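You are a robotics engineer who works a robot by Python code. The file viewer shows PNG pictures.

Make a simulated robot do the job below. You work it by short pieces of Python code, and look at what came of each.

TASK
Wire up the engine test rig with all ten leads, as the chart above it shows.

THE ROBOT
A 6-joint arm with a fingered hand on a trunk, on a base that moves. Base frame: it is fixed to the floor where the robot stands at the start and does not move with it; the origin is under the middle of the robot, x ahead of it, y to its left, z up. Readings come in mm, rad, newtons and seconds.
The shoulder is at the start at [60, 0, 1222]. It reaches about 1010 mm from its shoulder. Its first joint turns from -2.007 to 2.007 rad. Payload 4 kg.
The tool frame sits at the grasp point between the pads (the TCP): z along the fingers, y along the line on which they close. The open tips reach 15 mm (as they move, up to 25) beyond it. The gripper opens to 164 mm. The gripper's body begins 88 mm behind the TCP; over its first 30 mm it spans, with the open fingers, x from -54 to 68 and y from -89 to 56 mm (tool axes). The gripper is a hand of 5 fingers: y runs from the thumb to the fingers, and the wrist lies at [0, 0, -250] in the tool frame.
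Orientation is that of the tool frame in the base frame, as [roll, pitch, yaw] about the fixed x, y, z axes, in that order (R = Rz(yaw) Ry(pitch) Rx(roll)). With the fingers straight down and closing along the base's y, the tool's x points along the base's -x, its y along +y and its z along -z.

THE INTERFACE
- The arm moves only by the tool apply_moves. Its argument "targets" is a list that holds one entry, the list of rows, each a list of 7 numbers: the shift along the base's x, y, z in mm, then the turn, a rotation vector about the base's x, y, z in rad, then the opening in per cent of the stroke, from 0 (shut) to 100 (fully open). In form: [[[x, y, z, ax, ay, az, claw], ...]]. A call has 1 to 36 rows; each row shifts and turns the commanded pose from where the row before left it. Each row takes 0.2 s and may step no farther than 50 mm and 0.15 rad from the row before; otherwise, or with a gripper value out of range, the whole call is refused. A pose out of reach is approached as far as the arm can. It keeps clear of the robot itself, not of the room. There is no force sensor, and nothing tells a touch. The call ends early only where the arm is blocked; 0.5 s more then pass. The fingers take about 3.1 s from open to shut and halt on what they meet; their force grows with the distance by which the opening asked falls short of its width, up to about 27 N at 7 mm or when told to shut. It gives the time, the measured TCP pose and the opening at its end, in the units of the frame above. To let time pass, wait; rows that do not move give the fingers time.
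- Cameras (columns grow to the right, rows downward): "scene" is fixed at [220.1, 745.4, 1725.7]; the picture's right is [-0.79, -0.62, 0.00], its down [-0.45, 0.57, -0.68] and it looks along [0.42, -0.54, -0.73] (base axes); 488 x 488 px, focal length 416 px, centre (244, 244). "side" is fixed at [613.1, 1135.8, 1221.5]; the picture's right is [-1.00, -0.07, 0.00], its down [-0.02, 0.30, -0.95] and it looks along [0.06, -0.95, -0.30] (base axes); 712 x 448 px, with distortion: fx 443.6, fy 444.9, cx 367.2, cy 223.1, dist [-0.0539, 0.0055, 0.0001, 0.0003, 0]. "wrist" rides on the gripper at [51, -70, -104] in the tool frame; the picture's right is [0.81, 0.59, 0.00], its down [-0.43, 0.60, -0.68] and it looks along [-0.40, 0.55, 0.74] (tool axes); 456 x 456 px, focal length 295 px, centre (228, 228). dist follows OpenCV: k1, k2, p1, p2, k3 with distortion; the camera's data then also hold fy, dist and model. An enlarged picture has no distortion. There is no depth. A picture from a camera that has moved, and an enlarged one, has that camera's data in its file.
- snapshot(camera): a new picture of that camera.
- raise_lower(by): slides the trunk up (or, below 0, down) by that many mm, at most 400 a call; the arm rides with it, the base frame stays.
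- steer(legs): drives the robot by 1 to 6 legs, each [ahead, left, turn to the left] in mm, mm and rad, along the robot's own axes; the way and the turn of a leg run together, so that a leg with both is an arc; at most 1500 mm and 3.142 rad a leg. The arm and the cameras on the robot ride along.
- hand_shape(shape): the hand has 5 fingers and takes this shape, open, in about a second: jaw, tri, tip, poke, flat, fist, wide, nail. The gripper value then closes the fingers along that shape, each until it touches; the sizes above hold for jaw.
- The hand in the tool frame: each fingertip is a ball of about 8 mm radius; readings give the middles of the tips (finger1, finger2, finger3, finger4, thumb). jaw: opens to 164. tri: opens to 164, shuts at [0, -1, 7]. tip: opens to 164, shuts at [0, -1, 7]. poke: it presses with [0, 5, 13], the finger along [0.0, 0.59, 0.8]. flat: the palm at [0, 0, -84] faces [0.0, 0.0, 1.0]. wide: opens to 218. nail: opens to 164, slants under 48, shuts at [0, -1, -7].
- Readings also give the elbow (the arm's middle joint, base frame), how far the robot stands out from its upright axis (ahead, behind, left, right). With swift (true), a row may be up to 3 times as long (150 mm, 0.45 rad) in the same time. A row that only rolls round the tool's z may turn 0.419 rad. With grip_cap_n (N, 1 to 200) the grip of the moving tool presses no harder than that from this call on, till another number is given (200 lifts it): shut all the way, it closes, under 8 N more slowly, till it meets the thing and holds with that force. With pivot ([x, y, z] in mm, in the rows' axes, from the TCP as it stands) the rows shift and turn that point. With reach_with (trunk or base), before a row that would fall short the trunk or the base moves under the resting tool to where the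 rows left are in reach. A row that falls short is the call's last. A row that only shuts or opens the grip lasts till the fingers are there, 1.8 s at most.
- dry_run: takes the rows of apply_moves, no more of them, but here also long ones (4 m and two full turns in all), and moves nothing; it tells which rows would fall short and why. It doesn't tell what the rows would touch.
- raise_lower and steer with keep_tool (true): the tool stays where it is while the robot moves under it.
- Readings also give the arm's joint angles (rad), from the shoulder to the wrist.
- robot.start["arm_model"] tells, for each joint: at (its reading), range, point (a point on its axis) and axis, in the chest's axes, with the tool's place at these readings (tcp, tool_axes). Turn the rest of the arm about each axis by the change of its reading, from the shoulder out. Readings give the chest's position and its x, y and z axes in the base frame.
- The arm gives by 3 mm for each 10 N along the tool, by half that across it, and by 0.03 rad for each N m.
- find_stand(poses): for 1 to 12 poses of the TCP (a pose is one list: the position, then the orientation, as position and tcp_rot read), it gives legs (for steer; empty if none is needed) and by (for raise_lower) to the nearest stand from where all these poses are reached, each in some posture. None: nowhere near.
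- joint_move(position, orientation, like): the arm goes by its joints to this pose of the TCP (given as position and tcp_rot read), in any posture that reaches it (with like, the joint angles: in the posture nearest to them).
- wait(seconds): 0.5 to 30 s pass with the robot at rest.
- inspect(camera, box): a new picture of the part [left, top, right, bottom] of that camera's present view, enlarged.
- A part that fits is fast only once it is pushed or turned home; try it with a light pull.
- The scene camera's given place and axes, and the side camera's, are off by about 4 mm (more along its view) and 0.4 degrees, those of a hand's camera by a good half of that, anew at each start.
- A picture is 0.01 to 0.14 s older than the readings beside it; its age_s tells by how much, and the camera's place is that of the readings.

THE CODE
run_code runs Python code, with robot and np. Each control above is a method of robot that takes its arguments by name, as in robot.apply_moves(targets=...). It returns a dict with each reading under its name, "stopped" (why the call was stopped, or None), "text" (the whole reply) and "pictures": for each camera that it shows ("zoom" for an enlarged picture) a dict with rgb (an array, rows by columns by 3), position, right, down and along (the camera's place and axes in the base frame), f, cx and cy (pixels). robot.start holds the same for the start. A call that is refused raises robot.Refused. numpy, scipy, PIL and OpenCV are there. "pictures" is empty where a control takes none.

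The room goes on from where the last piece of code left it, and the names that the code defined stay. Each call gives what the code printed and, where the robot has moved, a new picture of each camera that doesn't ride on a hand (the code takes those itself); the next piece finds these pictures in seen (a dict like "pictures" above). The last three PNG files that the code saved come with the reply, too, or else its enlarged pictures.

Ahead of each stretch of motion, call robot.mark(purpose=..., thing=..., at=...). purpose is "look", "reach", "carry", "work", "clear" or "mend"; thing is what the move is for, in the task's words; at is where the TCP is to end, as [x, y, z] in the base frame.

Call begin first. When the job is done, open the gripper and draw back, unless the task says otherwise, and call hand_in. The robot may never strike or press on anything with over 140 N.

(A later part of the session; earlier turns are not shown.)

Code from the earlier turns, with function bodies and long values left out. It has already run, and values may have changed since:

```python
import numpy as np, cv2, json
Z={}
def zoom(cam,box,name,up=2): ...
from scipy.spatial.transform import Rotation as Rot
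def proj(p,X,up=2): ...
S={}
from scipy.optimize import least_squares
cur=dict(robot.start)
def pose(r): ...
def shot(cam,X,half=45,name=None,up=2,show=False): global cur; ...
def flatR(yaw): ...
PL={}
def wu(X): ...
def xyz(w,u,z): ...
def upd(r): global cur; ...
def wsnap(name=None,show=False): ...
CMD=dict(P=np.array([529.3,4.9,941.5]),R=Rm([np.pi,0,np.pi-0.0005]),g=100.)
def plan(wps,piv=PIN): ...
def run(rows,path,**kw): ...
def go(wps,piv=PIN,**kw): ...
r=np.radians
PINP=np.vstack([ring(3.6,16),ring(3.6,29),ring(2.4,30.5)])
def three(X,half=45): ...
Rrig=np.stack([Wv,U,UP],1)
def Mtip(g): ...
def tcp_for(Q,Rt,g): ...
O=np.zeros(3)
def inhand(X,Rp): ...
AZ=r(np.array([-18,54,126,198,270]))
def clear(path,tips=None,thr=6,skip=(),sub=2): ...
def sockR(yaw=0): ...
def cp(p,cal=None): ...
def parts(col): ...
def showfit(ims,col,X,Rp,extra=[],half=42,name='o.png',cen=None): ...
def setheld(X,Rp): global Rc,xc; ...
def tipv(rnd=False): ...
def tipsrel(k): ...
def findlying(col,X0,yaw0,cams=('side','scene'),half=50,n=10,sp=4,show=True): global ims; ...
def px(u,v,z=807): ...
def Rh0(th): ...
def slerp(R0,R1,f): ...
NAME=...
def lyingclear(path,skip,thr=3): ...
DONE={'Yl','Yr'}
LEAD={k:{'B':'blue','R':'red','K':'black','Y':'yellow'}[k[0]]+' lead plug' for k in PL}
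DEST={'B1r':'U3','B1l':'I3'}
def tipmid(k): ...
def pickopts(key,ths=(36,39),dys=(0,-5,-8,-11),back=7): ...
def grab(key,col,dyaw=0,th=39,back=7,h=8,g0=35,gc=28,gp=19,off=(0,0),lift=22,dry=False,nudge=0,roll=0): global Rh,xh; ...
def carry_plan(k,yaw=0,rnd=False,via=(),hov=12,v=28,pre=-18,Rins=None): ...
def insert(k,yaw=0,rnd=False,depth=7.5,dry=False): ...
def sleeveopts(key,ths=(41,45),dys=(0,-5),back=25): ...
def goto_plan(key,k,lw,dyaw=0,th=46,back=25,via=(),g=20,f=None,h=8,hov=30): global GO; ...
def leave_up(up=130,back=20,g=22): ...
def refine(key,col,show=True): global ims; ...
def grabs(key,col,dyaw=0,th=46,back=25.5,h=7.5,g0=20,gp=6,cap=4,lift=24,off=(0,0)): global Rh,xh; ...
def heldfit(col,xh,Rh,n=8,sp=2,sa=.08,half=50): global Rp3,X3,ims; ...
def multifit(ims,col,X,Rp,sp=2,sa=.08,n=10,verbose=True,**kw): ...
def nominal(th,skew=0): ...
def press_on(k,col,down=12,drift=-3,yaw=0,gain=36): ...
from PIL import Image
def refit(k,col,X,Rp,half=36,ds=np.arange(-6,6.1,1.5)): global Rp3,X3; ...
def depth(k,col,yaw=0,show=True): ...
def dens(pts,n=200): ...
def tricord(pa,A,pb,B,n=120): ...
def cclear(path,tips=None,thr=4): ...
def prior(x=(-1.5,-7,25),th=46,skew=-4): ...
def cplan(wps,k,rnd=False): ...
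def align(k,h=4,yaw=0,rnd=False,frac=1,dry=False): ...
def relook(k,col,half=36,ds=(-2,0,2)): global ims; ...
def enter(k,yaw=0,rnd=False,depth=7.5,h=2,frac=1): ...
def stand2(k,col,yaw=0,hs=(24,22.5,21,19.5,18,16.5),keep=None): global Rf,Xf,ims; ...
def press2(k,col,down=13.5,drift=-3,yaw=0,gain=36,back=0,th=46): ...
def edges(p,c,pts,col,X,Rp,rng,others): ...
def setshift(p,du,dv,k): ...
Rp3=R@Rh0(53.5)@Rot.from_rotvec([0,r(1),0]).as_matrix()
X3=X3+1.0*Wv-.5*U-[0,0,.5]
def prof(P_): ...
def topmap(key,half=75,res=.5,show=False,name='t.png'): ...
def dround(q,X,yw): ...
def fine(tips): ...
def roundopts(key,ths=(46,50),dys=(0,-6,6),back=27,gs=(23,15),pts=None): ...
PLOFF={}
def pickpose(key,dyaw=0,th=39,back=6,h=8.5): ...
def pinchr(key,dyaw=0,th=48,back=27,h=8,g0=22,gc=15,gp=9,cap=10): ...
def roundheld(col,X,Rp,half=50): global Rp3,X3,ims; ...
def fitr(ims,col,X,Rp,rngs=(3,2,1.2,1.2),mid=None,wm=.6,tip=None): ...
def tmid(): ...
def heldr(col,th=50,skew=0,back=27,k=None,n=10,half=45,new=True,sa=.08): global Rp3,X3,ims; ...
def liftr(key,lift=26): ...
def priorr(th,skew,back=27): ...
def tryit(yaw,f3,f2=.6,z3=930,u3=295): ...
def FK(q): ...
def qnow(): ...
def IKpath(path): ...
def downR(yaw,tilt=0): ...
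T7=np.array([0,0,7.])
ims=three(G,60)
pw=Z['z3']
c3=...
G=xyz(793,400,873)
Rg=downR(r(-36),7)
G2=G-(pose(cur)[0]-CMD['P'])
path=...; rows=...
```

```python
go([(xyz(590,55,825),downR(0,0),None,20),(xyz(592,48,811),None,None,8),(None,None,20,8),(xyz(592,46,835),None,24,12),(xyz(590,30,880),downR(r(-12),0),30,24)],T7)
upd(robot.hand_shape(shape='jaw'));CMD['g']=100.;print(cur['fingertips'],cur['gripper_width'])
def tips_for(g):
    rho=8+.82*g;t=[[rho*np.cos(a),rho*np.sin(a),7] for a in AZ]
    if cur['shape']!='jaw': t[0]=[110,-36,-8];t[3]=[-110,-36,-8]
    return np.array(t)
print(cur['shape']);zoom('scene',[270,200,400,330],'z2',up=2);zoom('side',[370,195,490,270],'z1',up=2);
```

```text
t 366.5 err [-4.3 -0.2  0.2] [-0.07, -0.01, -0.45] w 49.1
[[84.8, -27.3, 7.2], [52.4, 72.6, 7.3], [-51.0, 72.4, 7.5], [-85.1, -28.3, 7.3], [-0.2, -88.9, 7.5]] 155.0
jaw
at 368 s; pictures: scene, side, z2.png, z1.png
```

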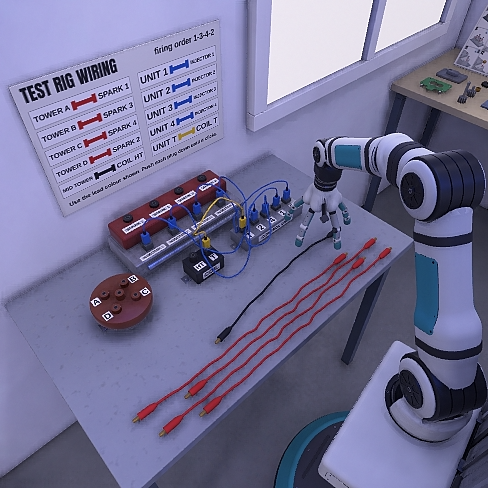

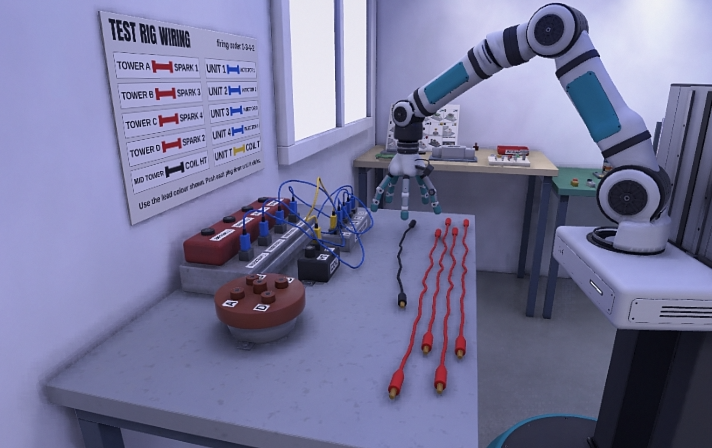

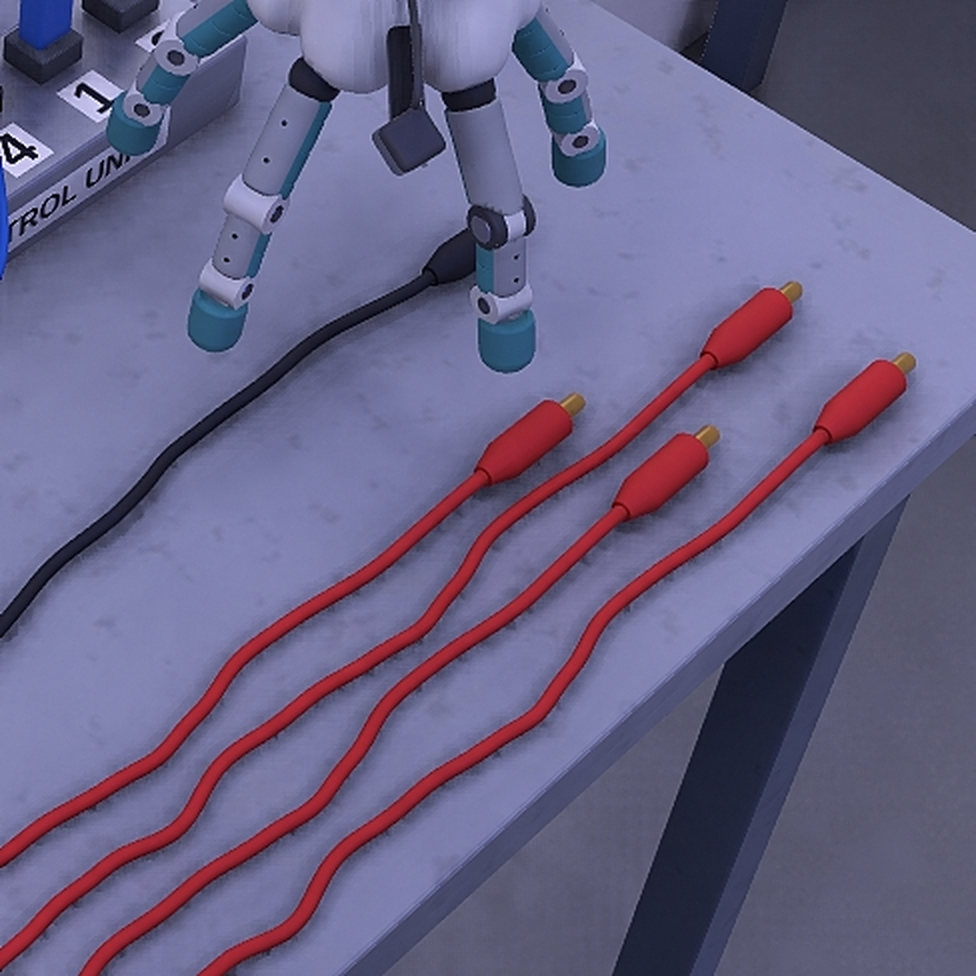

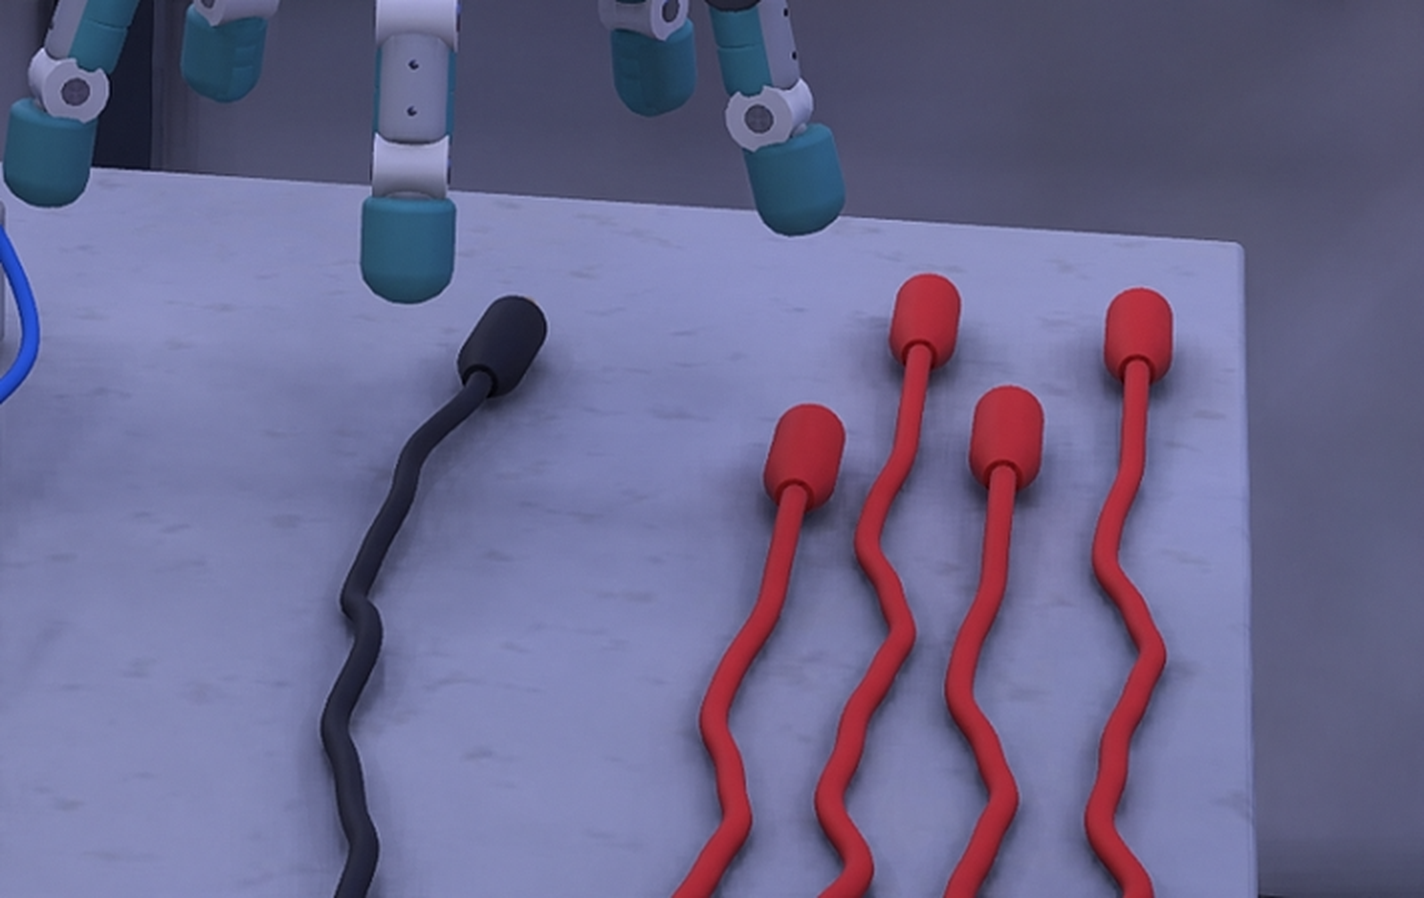

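```python
PLOFF.clear();DEST.update(Kl='HT',Kr='M',R1l='A',R1r='S1',R2l='B',R2r='S3',R3l='D',R3r='S2',R4l='C',R4r='S4')
PL['Kr']=findlying('black',xyz(572,-72,807),r(-108),show=False);print(wu(PL['Kr'][0]),np.degrees(PL['Kr'][1]))
PL['Kl']=findlying('black',px(222,336),r(92));print(wu(PL['Kl'][0]),np.degrees(PL['Kl'][1]))
roundopts('Kl',(46,),(0,6,-6),back=19,gs=(29,21))
Q,Rt=pickpose('Kl',0,46,19,8);a=flatR(PL['Kl'][1])[:,2]
rows,path=plan([(xyz(555,110,935),slerp(CMD['R'],Rt,.2),72,26),(Q+[0,0,95]-130*a,slerp(CMD['R'],Rt,.8),34,30),(Q+[0,0,60]-20*a,Rt,29,34),(Q+[0,0,30],Rt,29,20)],Mtip(29))
print(len(rows),clear(path,None,8),cclear(path),robot.dry_run(targets=[rows])['text'][:100])
```

```text
inliers 104 fit n [58, 49] mad 0.13 X(wu) [575.  -50.5 807.4] axis [-0.079, -0.997, 0.005]
[575.  -50.5 807.4] -103.53427758482927
inliers 178 fit n [71, 122] mad 0.12 X(wu) [534.2 437.3 807.5] axis [-0.149, 0.989, 0.01]
[534.2 437.3 807.5] 89.5210789256397
46 0 {'cord29': (3.0, 'f3.5.0')} {}
46 6 {} {}
46 -6 {'cord29': (1.1, 'f3.5.0')} {}
18 {} {} every row is in reach
fingertips at the last pose, as now bent (base frame): [[679.0, 366.0, 875.0],
at 368 s; pictures: scene, side, o.png
```

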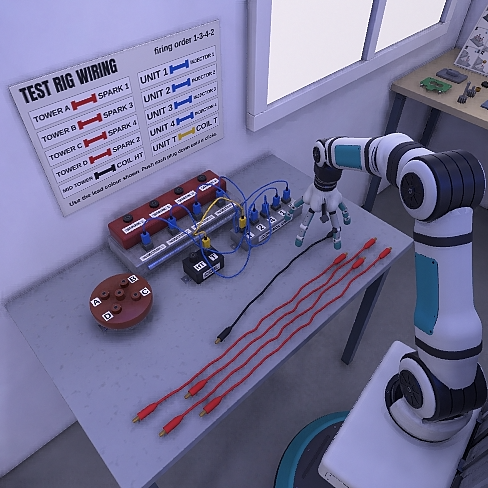

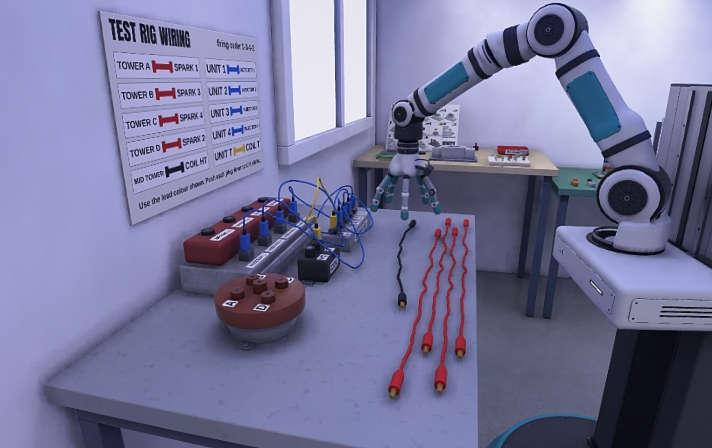

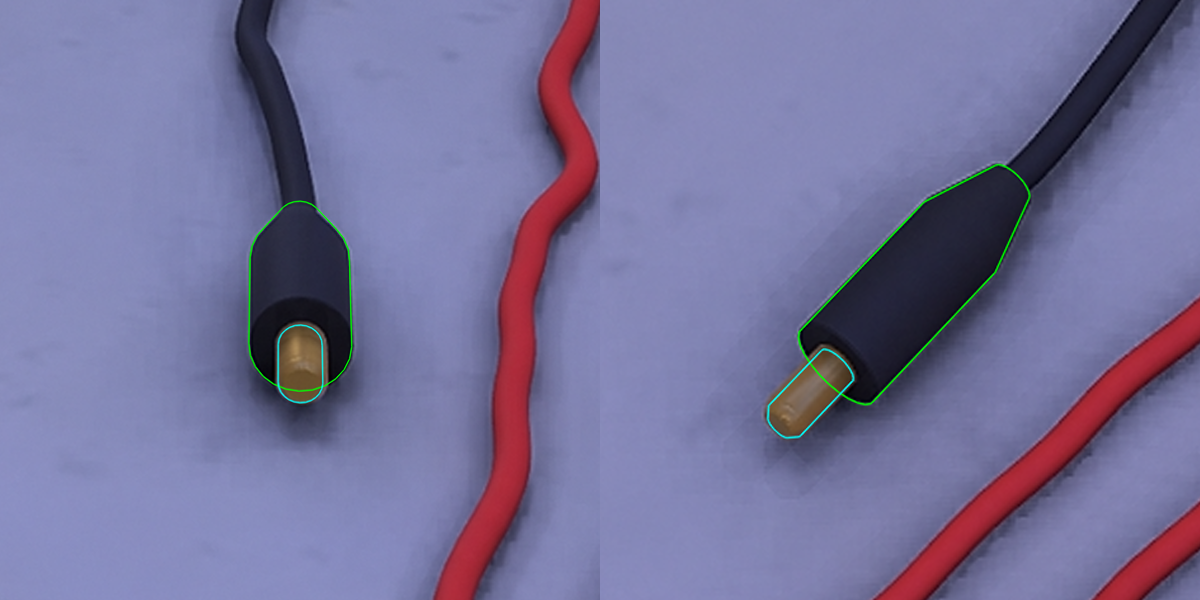

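```python
robot.mark(purpose='reach',thing=LEAD['Kl'],at=tcp_for(Q,Rt,15).round(0).tolist());run(rows,path);refine('Kl','black');print(cur['fingertips'])
```

```text
t 372.1 err [-1.8 -0.1 -0.2] [-0.02, 0.06, -0.21] w 47.0
inliers 95 fit n [99] mad 0.12 X(wu) [538.4 436.  819.9] axis [-0.187, 0.982, -0.001]
  moved [ 4.2 -1.3 12.4] 91.7 roll -0.0
[[30.1, -9.9, 6.2], [18.2, 25.6, 5.4], [-18.6, 25.1, 6.2], [-30.7, -10.3, 5.6], [-0.1, -32.2, 7.0]]
at 372 s; pictures: scene, side, o.png
```

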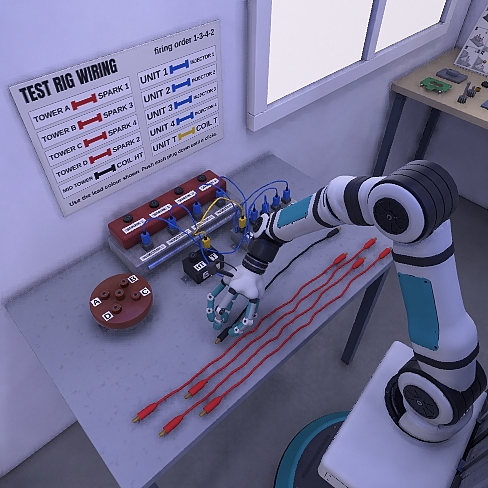

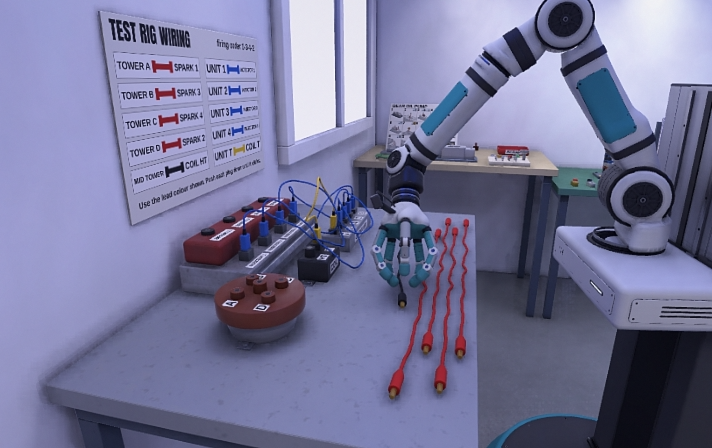

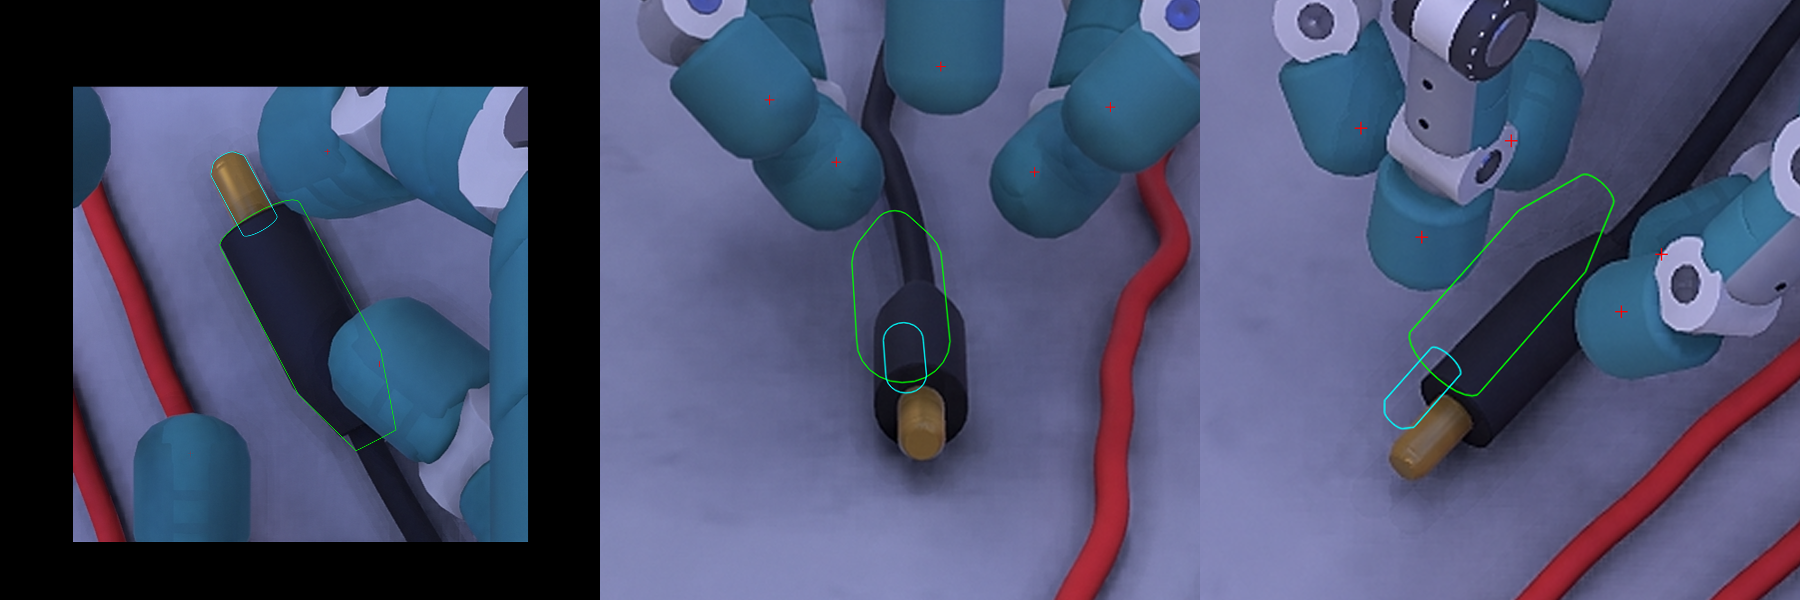

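```python
def fitlie(ims,col,X,yaw,rngs=(5,3,2,1.2,1.2),z=807.3):
    cs=[cp(p) for p in ims];X=np.array([X[0],X[1],z])
    for rng in rngs:
        E=[]
        for p,c in zip(ims,cs):
            e=[]
            for pts,cc,oth in parts(col): e+=edges(p,c,pts,cc,X,flatR(yaw),rng,oth)
            if len(e)>3: E.append((c,[np.array(t) for t in zip(*e)]))
        s=least_squares(lambda x:np.concatenate([((proj(c,e[0]@flatR(yaw+x[2]).T+X+[x[0],x[1],0],1)-e[2])*e[1]).sum(1)/e[3] for c,e in E]+[x*[.03,.03,1]]),np.zeros(3),loss='cauchy',f_scale=max(.3,rng/5))
        X=X+[s.x[0],s.x[1],0];yaw+=s.x[2]
    return X,yaw
def refine2(key,col):
    global ims
    X,yaw=PL[key];ims=three(X,45);PL[key]=fitlie(ims[:1],col,X,yaw);print('moved',wu(PL[key][0])-wu(X),round(np.degrees(PL[key][1]-yaw),1))
    P,R=pose(cur);showfit(ims,col,PL[key][0],flatR(PL[key][1]),[(P+R@t,(255,0,0)) for t in np.array(cur['fingertips'])],half=55)
PL['Kl']=(xyz(534.2,437.3,807.5),r(89.5));refine2('Kl','black');Image.open('o.png').save('a.png')
key='Kl';Q,Rt=pickpose(key,0,46,19,7.8);e=pose(cur)[0]-CMD['P'];Q=Q-[e[0],e[1],0]
def at(y,z,dz=0): return Q+[0,0,dz]-Rt@np.array([0,y,z])
rows,path=plan([(at(25.5,6.3,13),Rt,29,14),(at(25.5,6.3,1.5),Rt,29,6),(at(22.5,6.3,.3),Rt,24,6),(at(19.5,6.3),Rt,19.5,6),(at(16.5,5.5),Rt,15,6),(at(15,5),Rt,15,6)],O)
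run(rows,path,grip_cap_n=16);print(cur['fingertips']);HS=heldr('black',46,0,19);print(HS)
```

```text
moved [-0.7  1.7 -0.2] 0.2
t 374.1 err [-2.2 -0.8  1.3] [-0.02, 0.11, -0.43] w 32.1
[[9.4, -4.0, 0.3], [13.3, 8.8, 0.6], [-12.4, 8.2, 1.0], [-9.9, -4.6, 0.7], [0.3, -12.8, 0.1]]
[34, 6, 63] in hand [-0.8 -5.1 14.5] theta 45.0 skew -0.4 width axis [1.0, -0.0, 0.0] tips in plug [[13.9, 0.0, -19.8], [-11.7, -0.1, -18.9], [1.0, -15.6, -4.8]]
(np.float64(44.990894643423694), np.float64(-0.37429874796114365), np.float64(19.361283846013144))
at 376 s; pictures: scene, side, a.png, o.png
```

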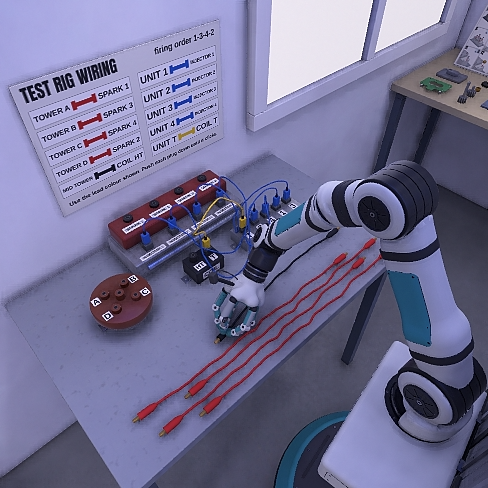

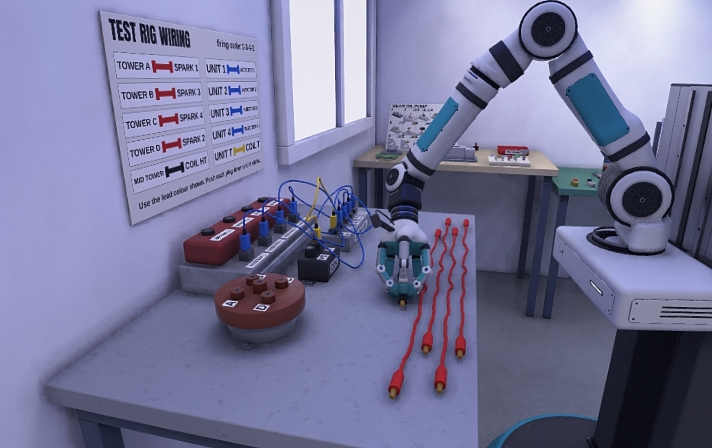

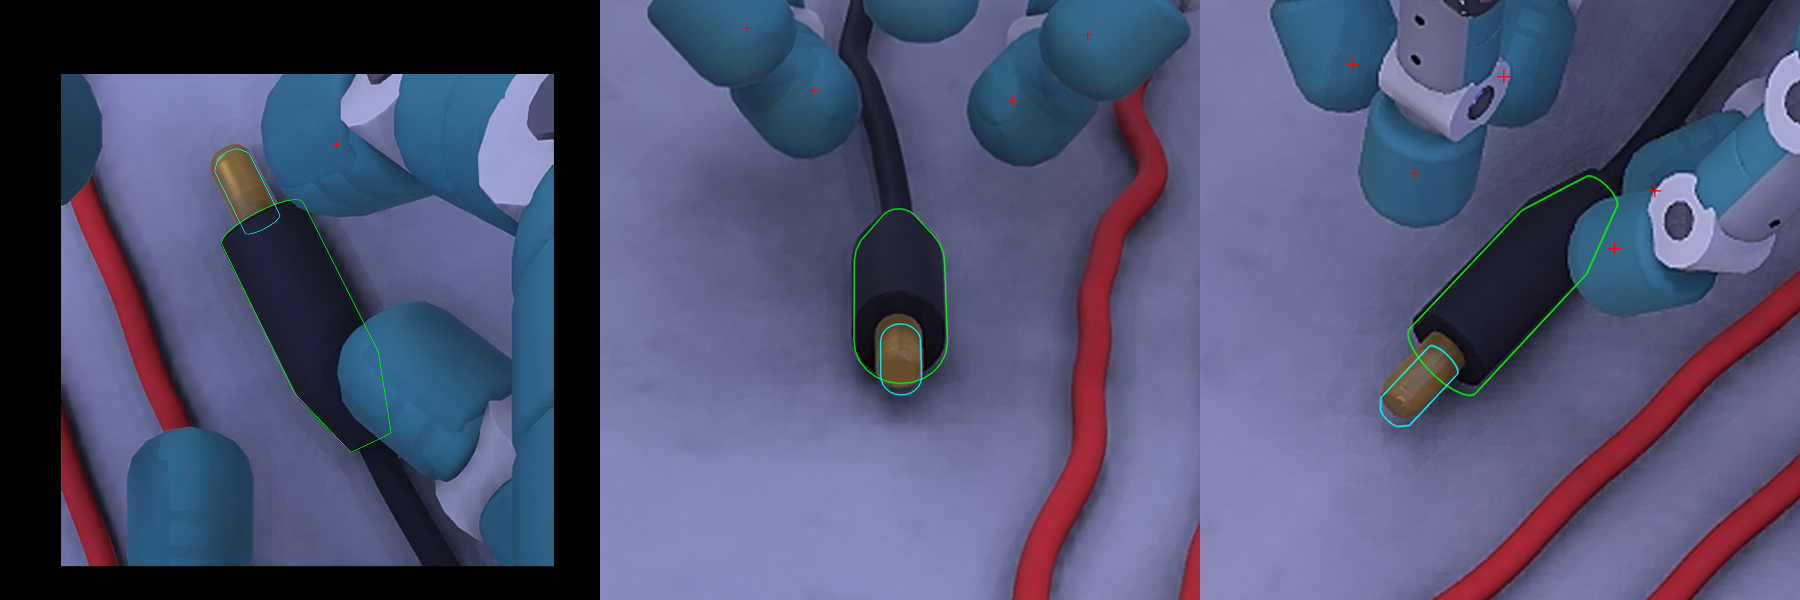

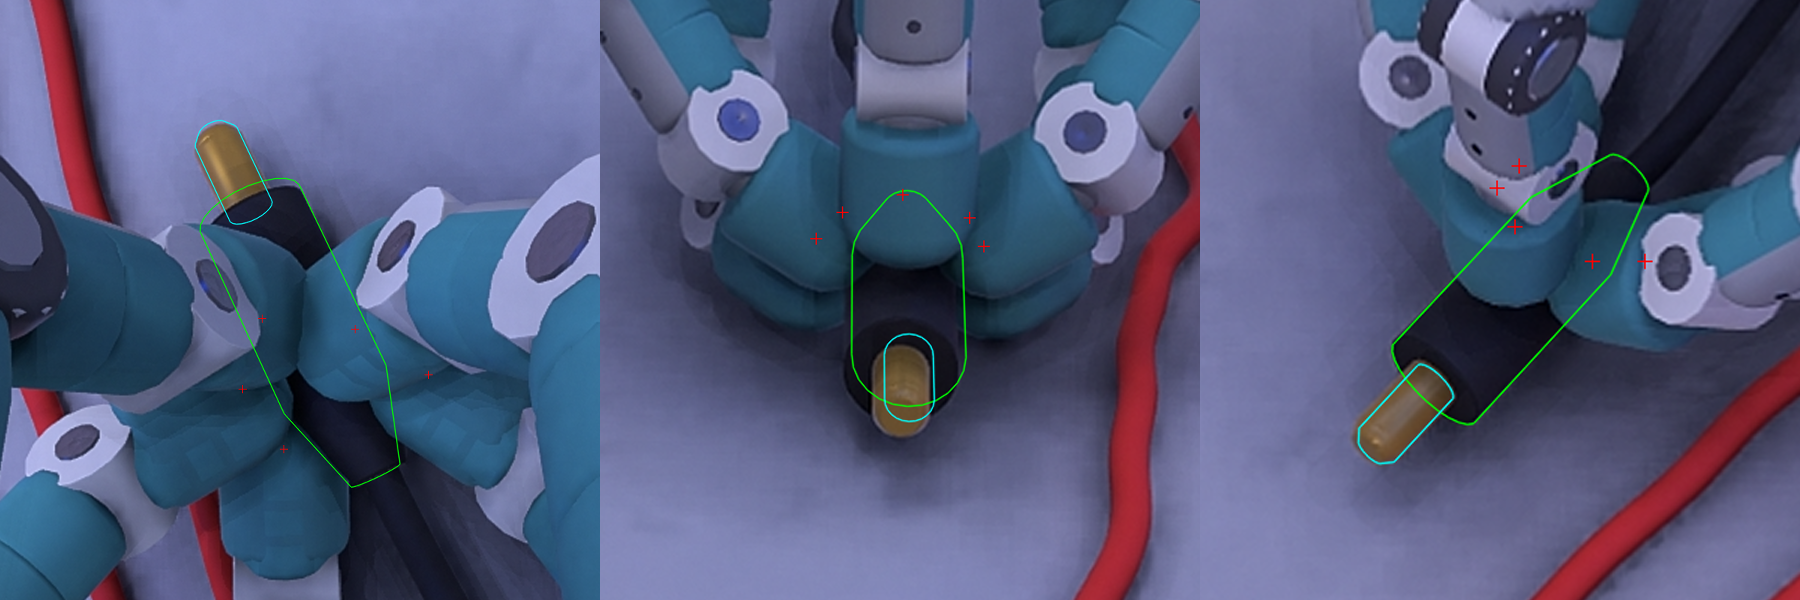

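```python
PINP0=PINP.copy();PINP[:,:2]*=3.9/3.6
ims=[shot(c,X3,40) for c in('wrist','side','scene')]
best=None
for dz in(0,-2,-4):
  for th_ in(45,40):
    P,R=pose(cur);R1=R@Rh0(th_);X1,R1,sc=fitr(ims[1:],'black',X3+[0,0,dz],R1)
    print(sc,wu(X1),(Rrig.T@R1[:,2]).round(2).tolist())
    if best is None or sum(sc)>best[0]: best=(sum(sc),X1,R1)
X1,R1=best[1:];inhand(X1,R1);print([wu(P+R@np.array(t)).round(1).tolist() for t in cur['fingertips']]);showfit(ims,'black',X1,R1,[(P+R@t,(255,0,0)) for t in np.array(cur['fingertips'])],half=38)
```

```text
[31, 69] [533.3 439.7 812.8] [-0.13, 0.99, -0.02]
[31, 68] [533.3 439.7 812.8] [-0.13, 0.99, -0.02]
[31, 68] [533.3 439.7 812.8] [-0.13, 0.99, -0.02]
[31, 68] [533.3 439.7 812.8] [-0.13, 0.99, -0.02]
[31, 68] [533.3 439.7 812.8] [-0.13, 0.99, -0.02]
[31, 68] [533.3 439.7 812.8] [-0.13, 0.99, -0.02]
in hand [ 0.2 -2.8 15.9] theta 45.0 skew 0.6 width axis [1.0, 0.01, -0.01] tips in plug [[13.3, -2.6, -18.9], [-12.4, -2.7, -18.4], [0.2, -18.2, -4.1]]
[[543.9, 431.2, 824.8], [549.1, 422.8, 815.7], [523.5, 419.8, 815.9], [524.7, 429.1, 825.0], [534.0, 436.0, 831.1]]
at 379 s; pictures: o.png
```

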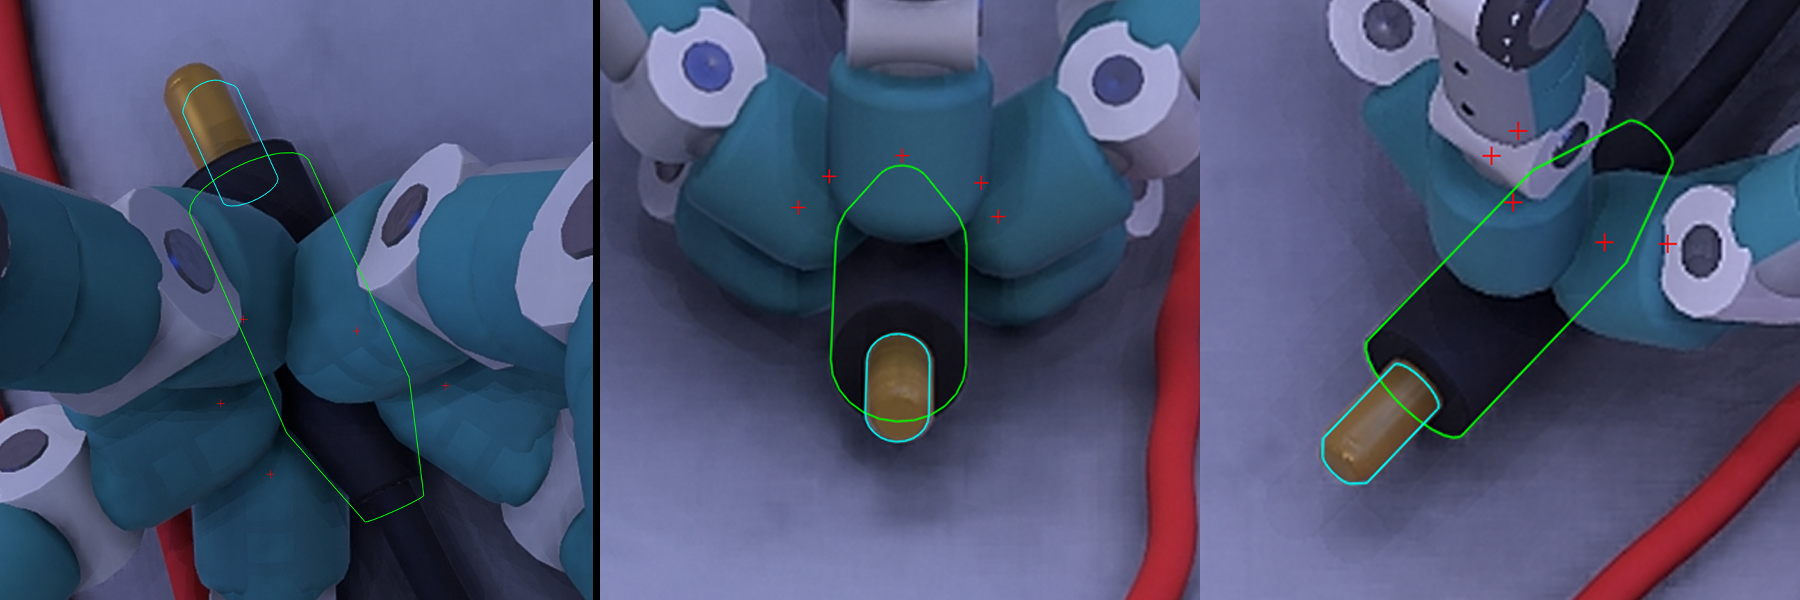

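```python
setheld(X1,R1);DONE.add('Kl');R0=CMD['R'].copy();tp=np.array(cur['fingertips'])
for yw in(-75,-65,-50):
    Rins=sockR(r(yw))@Rc.T
    rows,path=plan([(xyz(535,455,850),slerp(R0,Rins,.1),None,14),(xyz(560,440,885),slerp(R0,Rins,.5),None,20),(xyz(640,410,915),Rins,None,24),(xyz(735,375,905),Rins,None,22),(S['HT']+[0,0,14],Rins,None,13),(S['HT']+[0,0,-15],Rins,None,15)],tipv(True))
    print(yw,np.degrees(IKpath(path)[::4,3:]).round(0).astype(int).tolist(),clear(path,tp,8),cclear(path,tp),robot.dry_run(targets=[rows])['text'][:60])
Rins=sockR(r(-65))@Rc.T
robot.mark(purpose='carry',thing=LEAD['Kl']+' to '+NAME['HT'],at=(S['HT']+[0,0,40]).round(0).tolist())
go([(xyz(532,465,835),slerp(R0,Rins,.05),None,10),(xyz(560,440,870),slerp(R0,Rins,.5),None,14)],tipv(True));print(cur['fingertips'])
def check(col,cams=(1,2),half=40):
    global ims,X3,Rp3
    X=CMD['P']+CMD['R']@xc;Rp=CMD['R']@Rc;ims=three(X,45);P,R=pose(cur);best=None;rs=np.random.RandomState(0)
    for i in range(7):
        X1,R1,sc=fitr([ims[j] for j in cams],col,X+rs.randn(3)*1.5*(i>0),Rot.from_rotvec(rs.randn(3)*.08*(i>0)).as_matrix()@Rp,rngs=(5,3,2,1.2,1.2))
        if best is None or sum(sc)>best[0]: best=(sum(sc),X1,R1,sc)
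    X3,Rp3=best[1:3];y=np.cross(Rp3[:,2],R[:,0]);y/=np.linalg.norm(y);Rp3=np.stack([np.cross(y,Rp3[:,2]),y,Rp3[:,2]],1);print(best[3],end=' ');inhand(X3,Rp3)
    showfit(ims,col,X3,Rp3,[(P+R@t,(255,0,0)) for t in np.array(cur['fingertips'])],half=half)
check('black')
```

```text
-75 [[48, 59, 44], [26, 55, 68], [-9, 60, 101], [-37, 76, 119], [-44, 80, 116], [-45, 79, 112]] {} {} every row is in reach
fingertips at the last pose, as now be
-65 [[48, 59, 44], [26, 55, 65], [-10, 57, 96], [-40, 69, 114], [-48, 72, 112], [-49, 70, 109]] {} {} every row is in reach
fingertips at the last pose, as now be
-50 [[48, 59, 43], [27, 54, 60], [-8, 52, 86], [-39, 57, 104], [-54, 60, 108], [-54, 57, 103], [-57, 54, 107]] {} {'Y/f3': (1.9, 22)} every row is in reach
fingertips at the last pose, as now be
t 385.4 err [-3.1 -0.4  1.1] [0.01, 0.02, -0.12] w 31.8
[[9.1, -4.0, -0.9], [13.3, 8.8, 0.6], [-11.8, 9.3, 0.6], [-9.9, -4.6, 0.7], [0.3, -12.8, 0.1]]
[73, 46] in hand [ 0.9 -3.2 18.1] theta 49.1 skew 0.3 width axis [1.0, 0.0, -0.0] tips in plug [[12.5, -5.4, -20.4], [-12.6, -5.0, -20.9], [-0.6, -19.9, -4.5]]
at 387 s; pictures: scene, side, o.png
```

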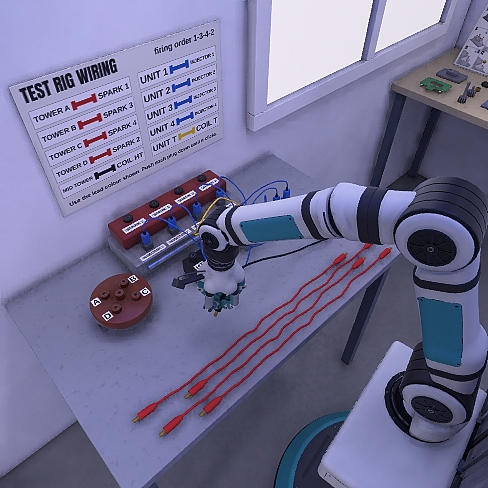

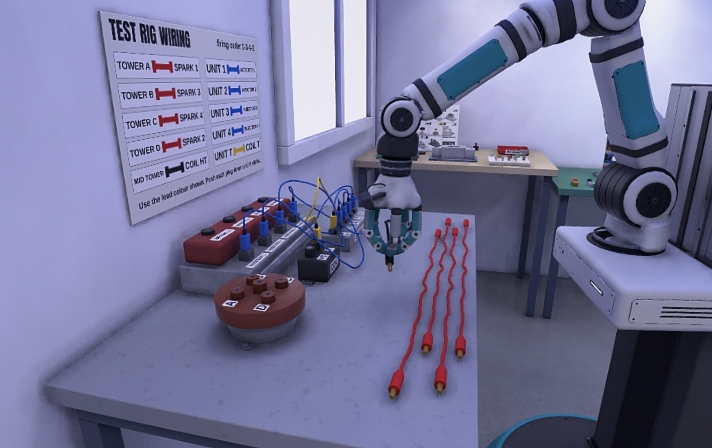

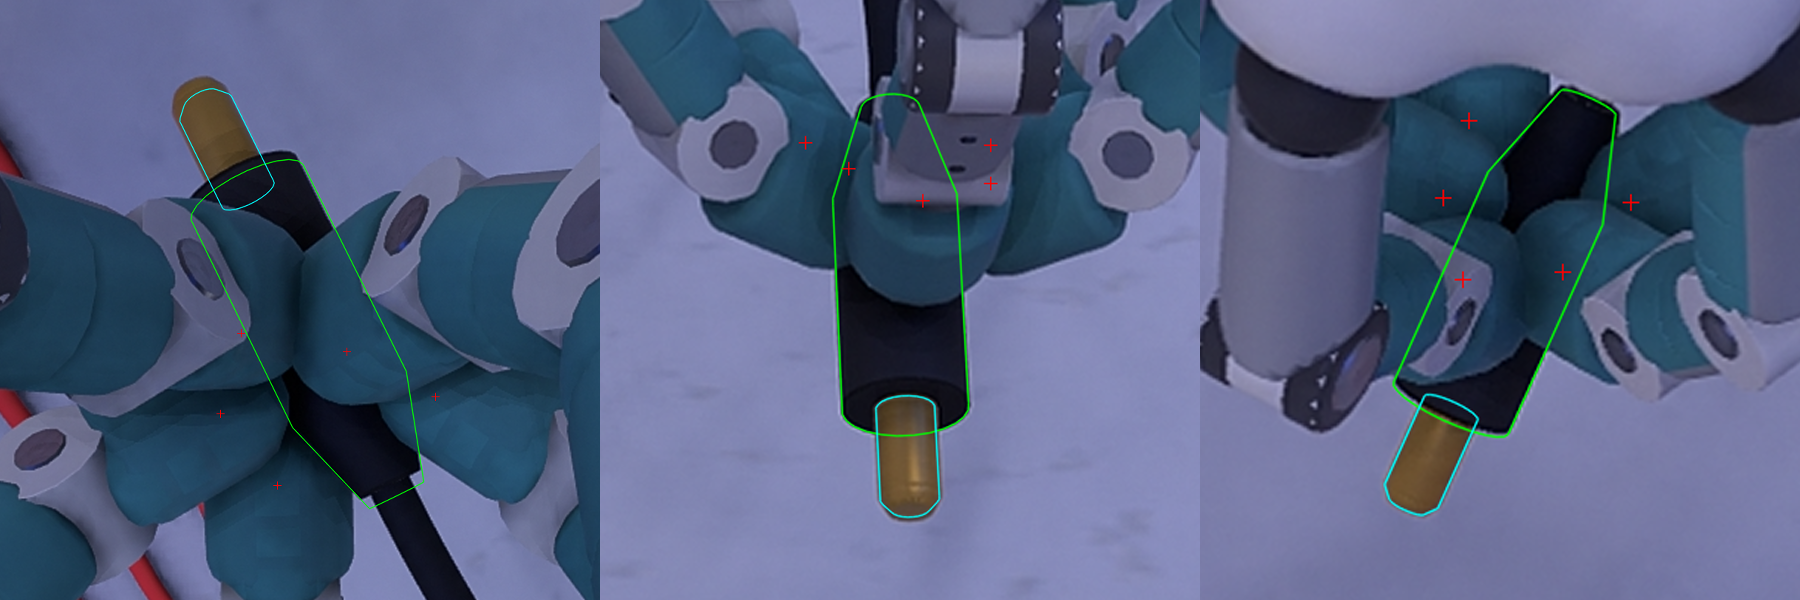

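```python
WH=[]
def whist(show=3):
    p=robot.inspect(camera='wrist',box=[140,105,320,285])['pictures']['zoom'];WH.append(p['rgb']);ims_=[cv2.resize(x,(600,600),interpolation=cv2.INTER_CUBIC) for x in WH[-2:]]
    if len(ims_)==2: ims_.append(np.clip(128+3*(ims_[1].astype(int)-ims_[0]),0,255).astype(np.uint8))
    Image.fromarray(np.hstack(ims_)).save('h.png')
whist();upd(robot.wait(seconds=4));whist();print(cur['fingertips'])
```

```text
[[9.1, -4.0, -0.9], [13.3, 8.8, 0.6], [-11.8, 9.3, 0.6], [-9.9, -4.6, 0.7], [0.3, -12.8, 0.1]]
at 395 s; pictures: scene, side, h.png
```

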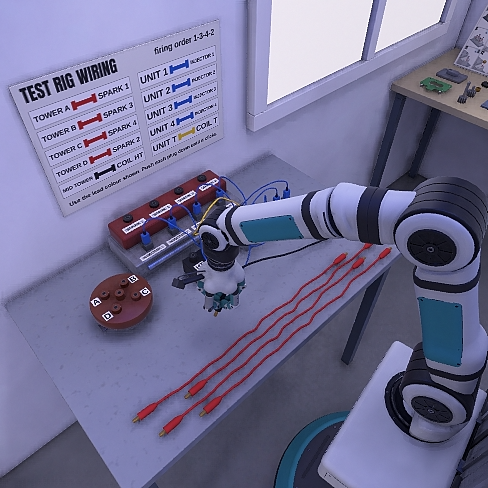

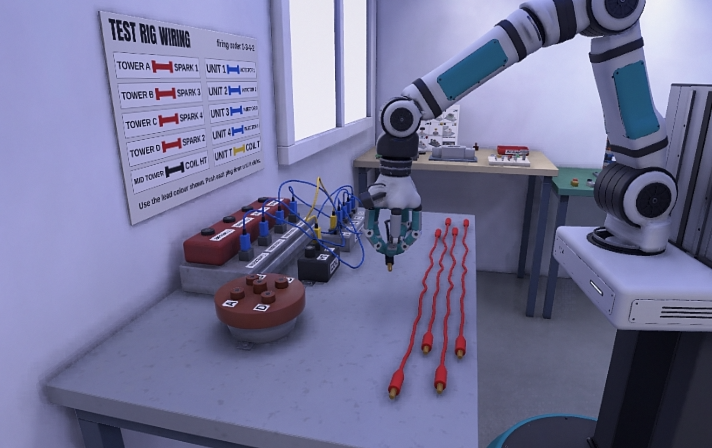

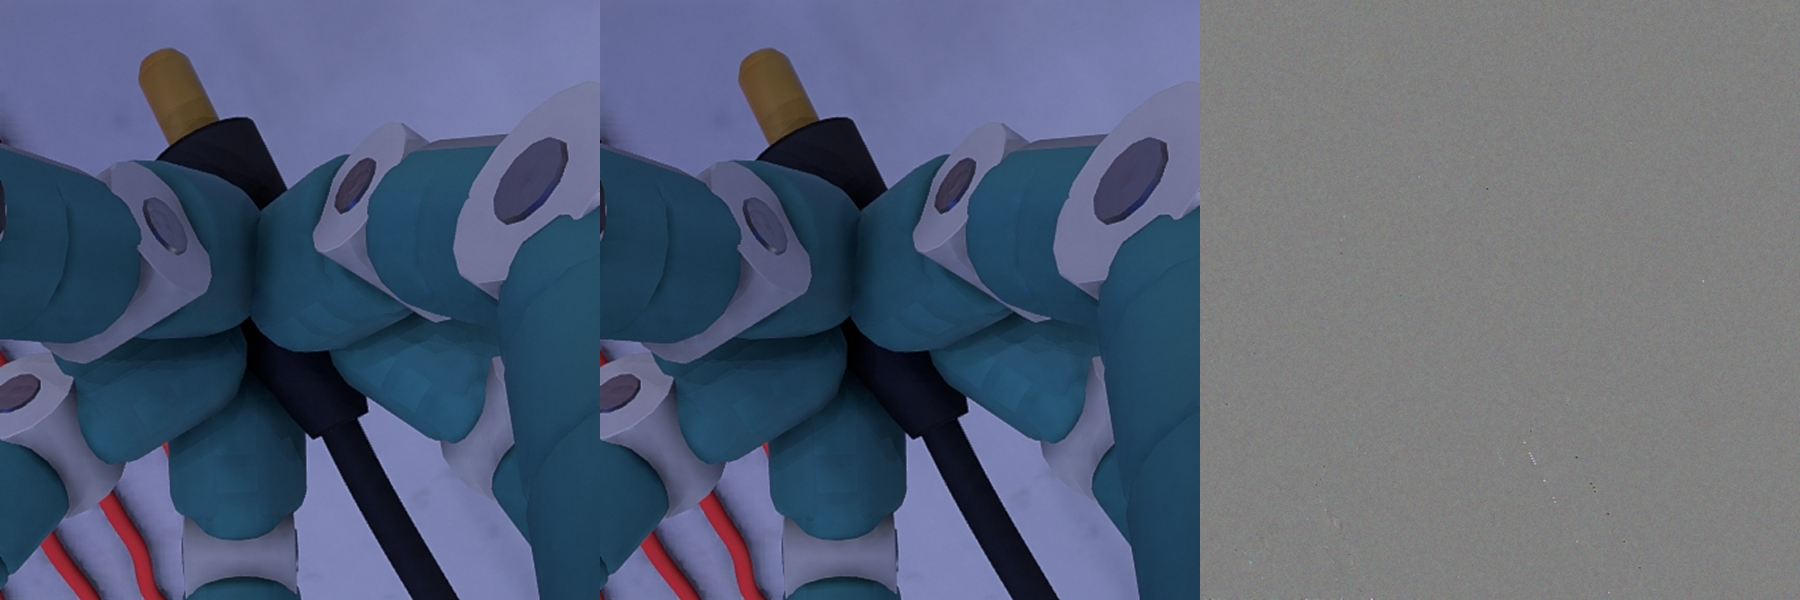

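```python
Rins=sockR(r(-62))@Rc.T
go([(xyz(640,412,885),Rins,None,14)],tipv(True));print(cur['fingertips']);whist();check('black')
```

```text
t 399.4 err [-2.6  0.1  0.8] [0.13, -0.09, -0.27] w 31.8
[[9.1, -4.0, -0.9], [13.3, 8.8, 0.6], [-11.8, 9.3, 0.6], [-9.6, -3.8, -1.2], [0.3, -12.8, 0.1]]
[52, 0] in hand [  6.3 -20.5 -16.3] theta 44.6 skew 1.9 width axis [1.0, 0.02, -0.02] tips in plug [[7.3, 32.7, -8.3], [-17.8, 33.1, -9.5], [-6.2, 17.0, 6.0]]
at 402 s; pictures: scene, side, h.png, o.png
```

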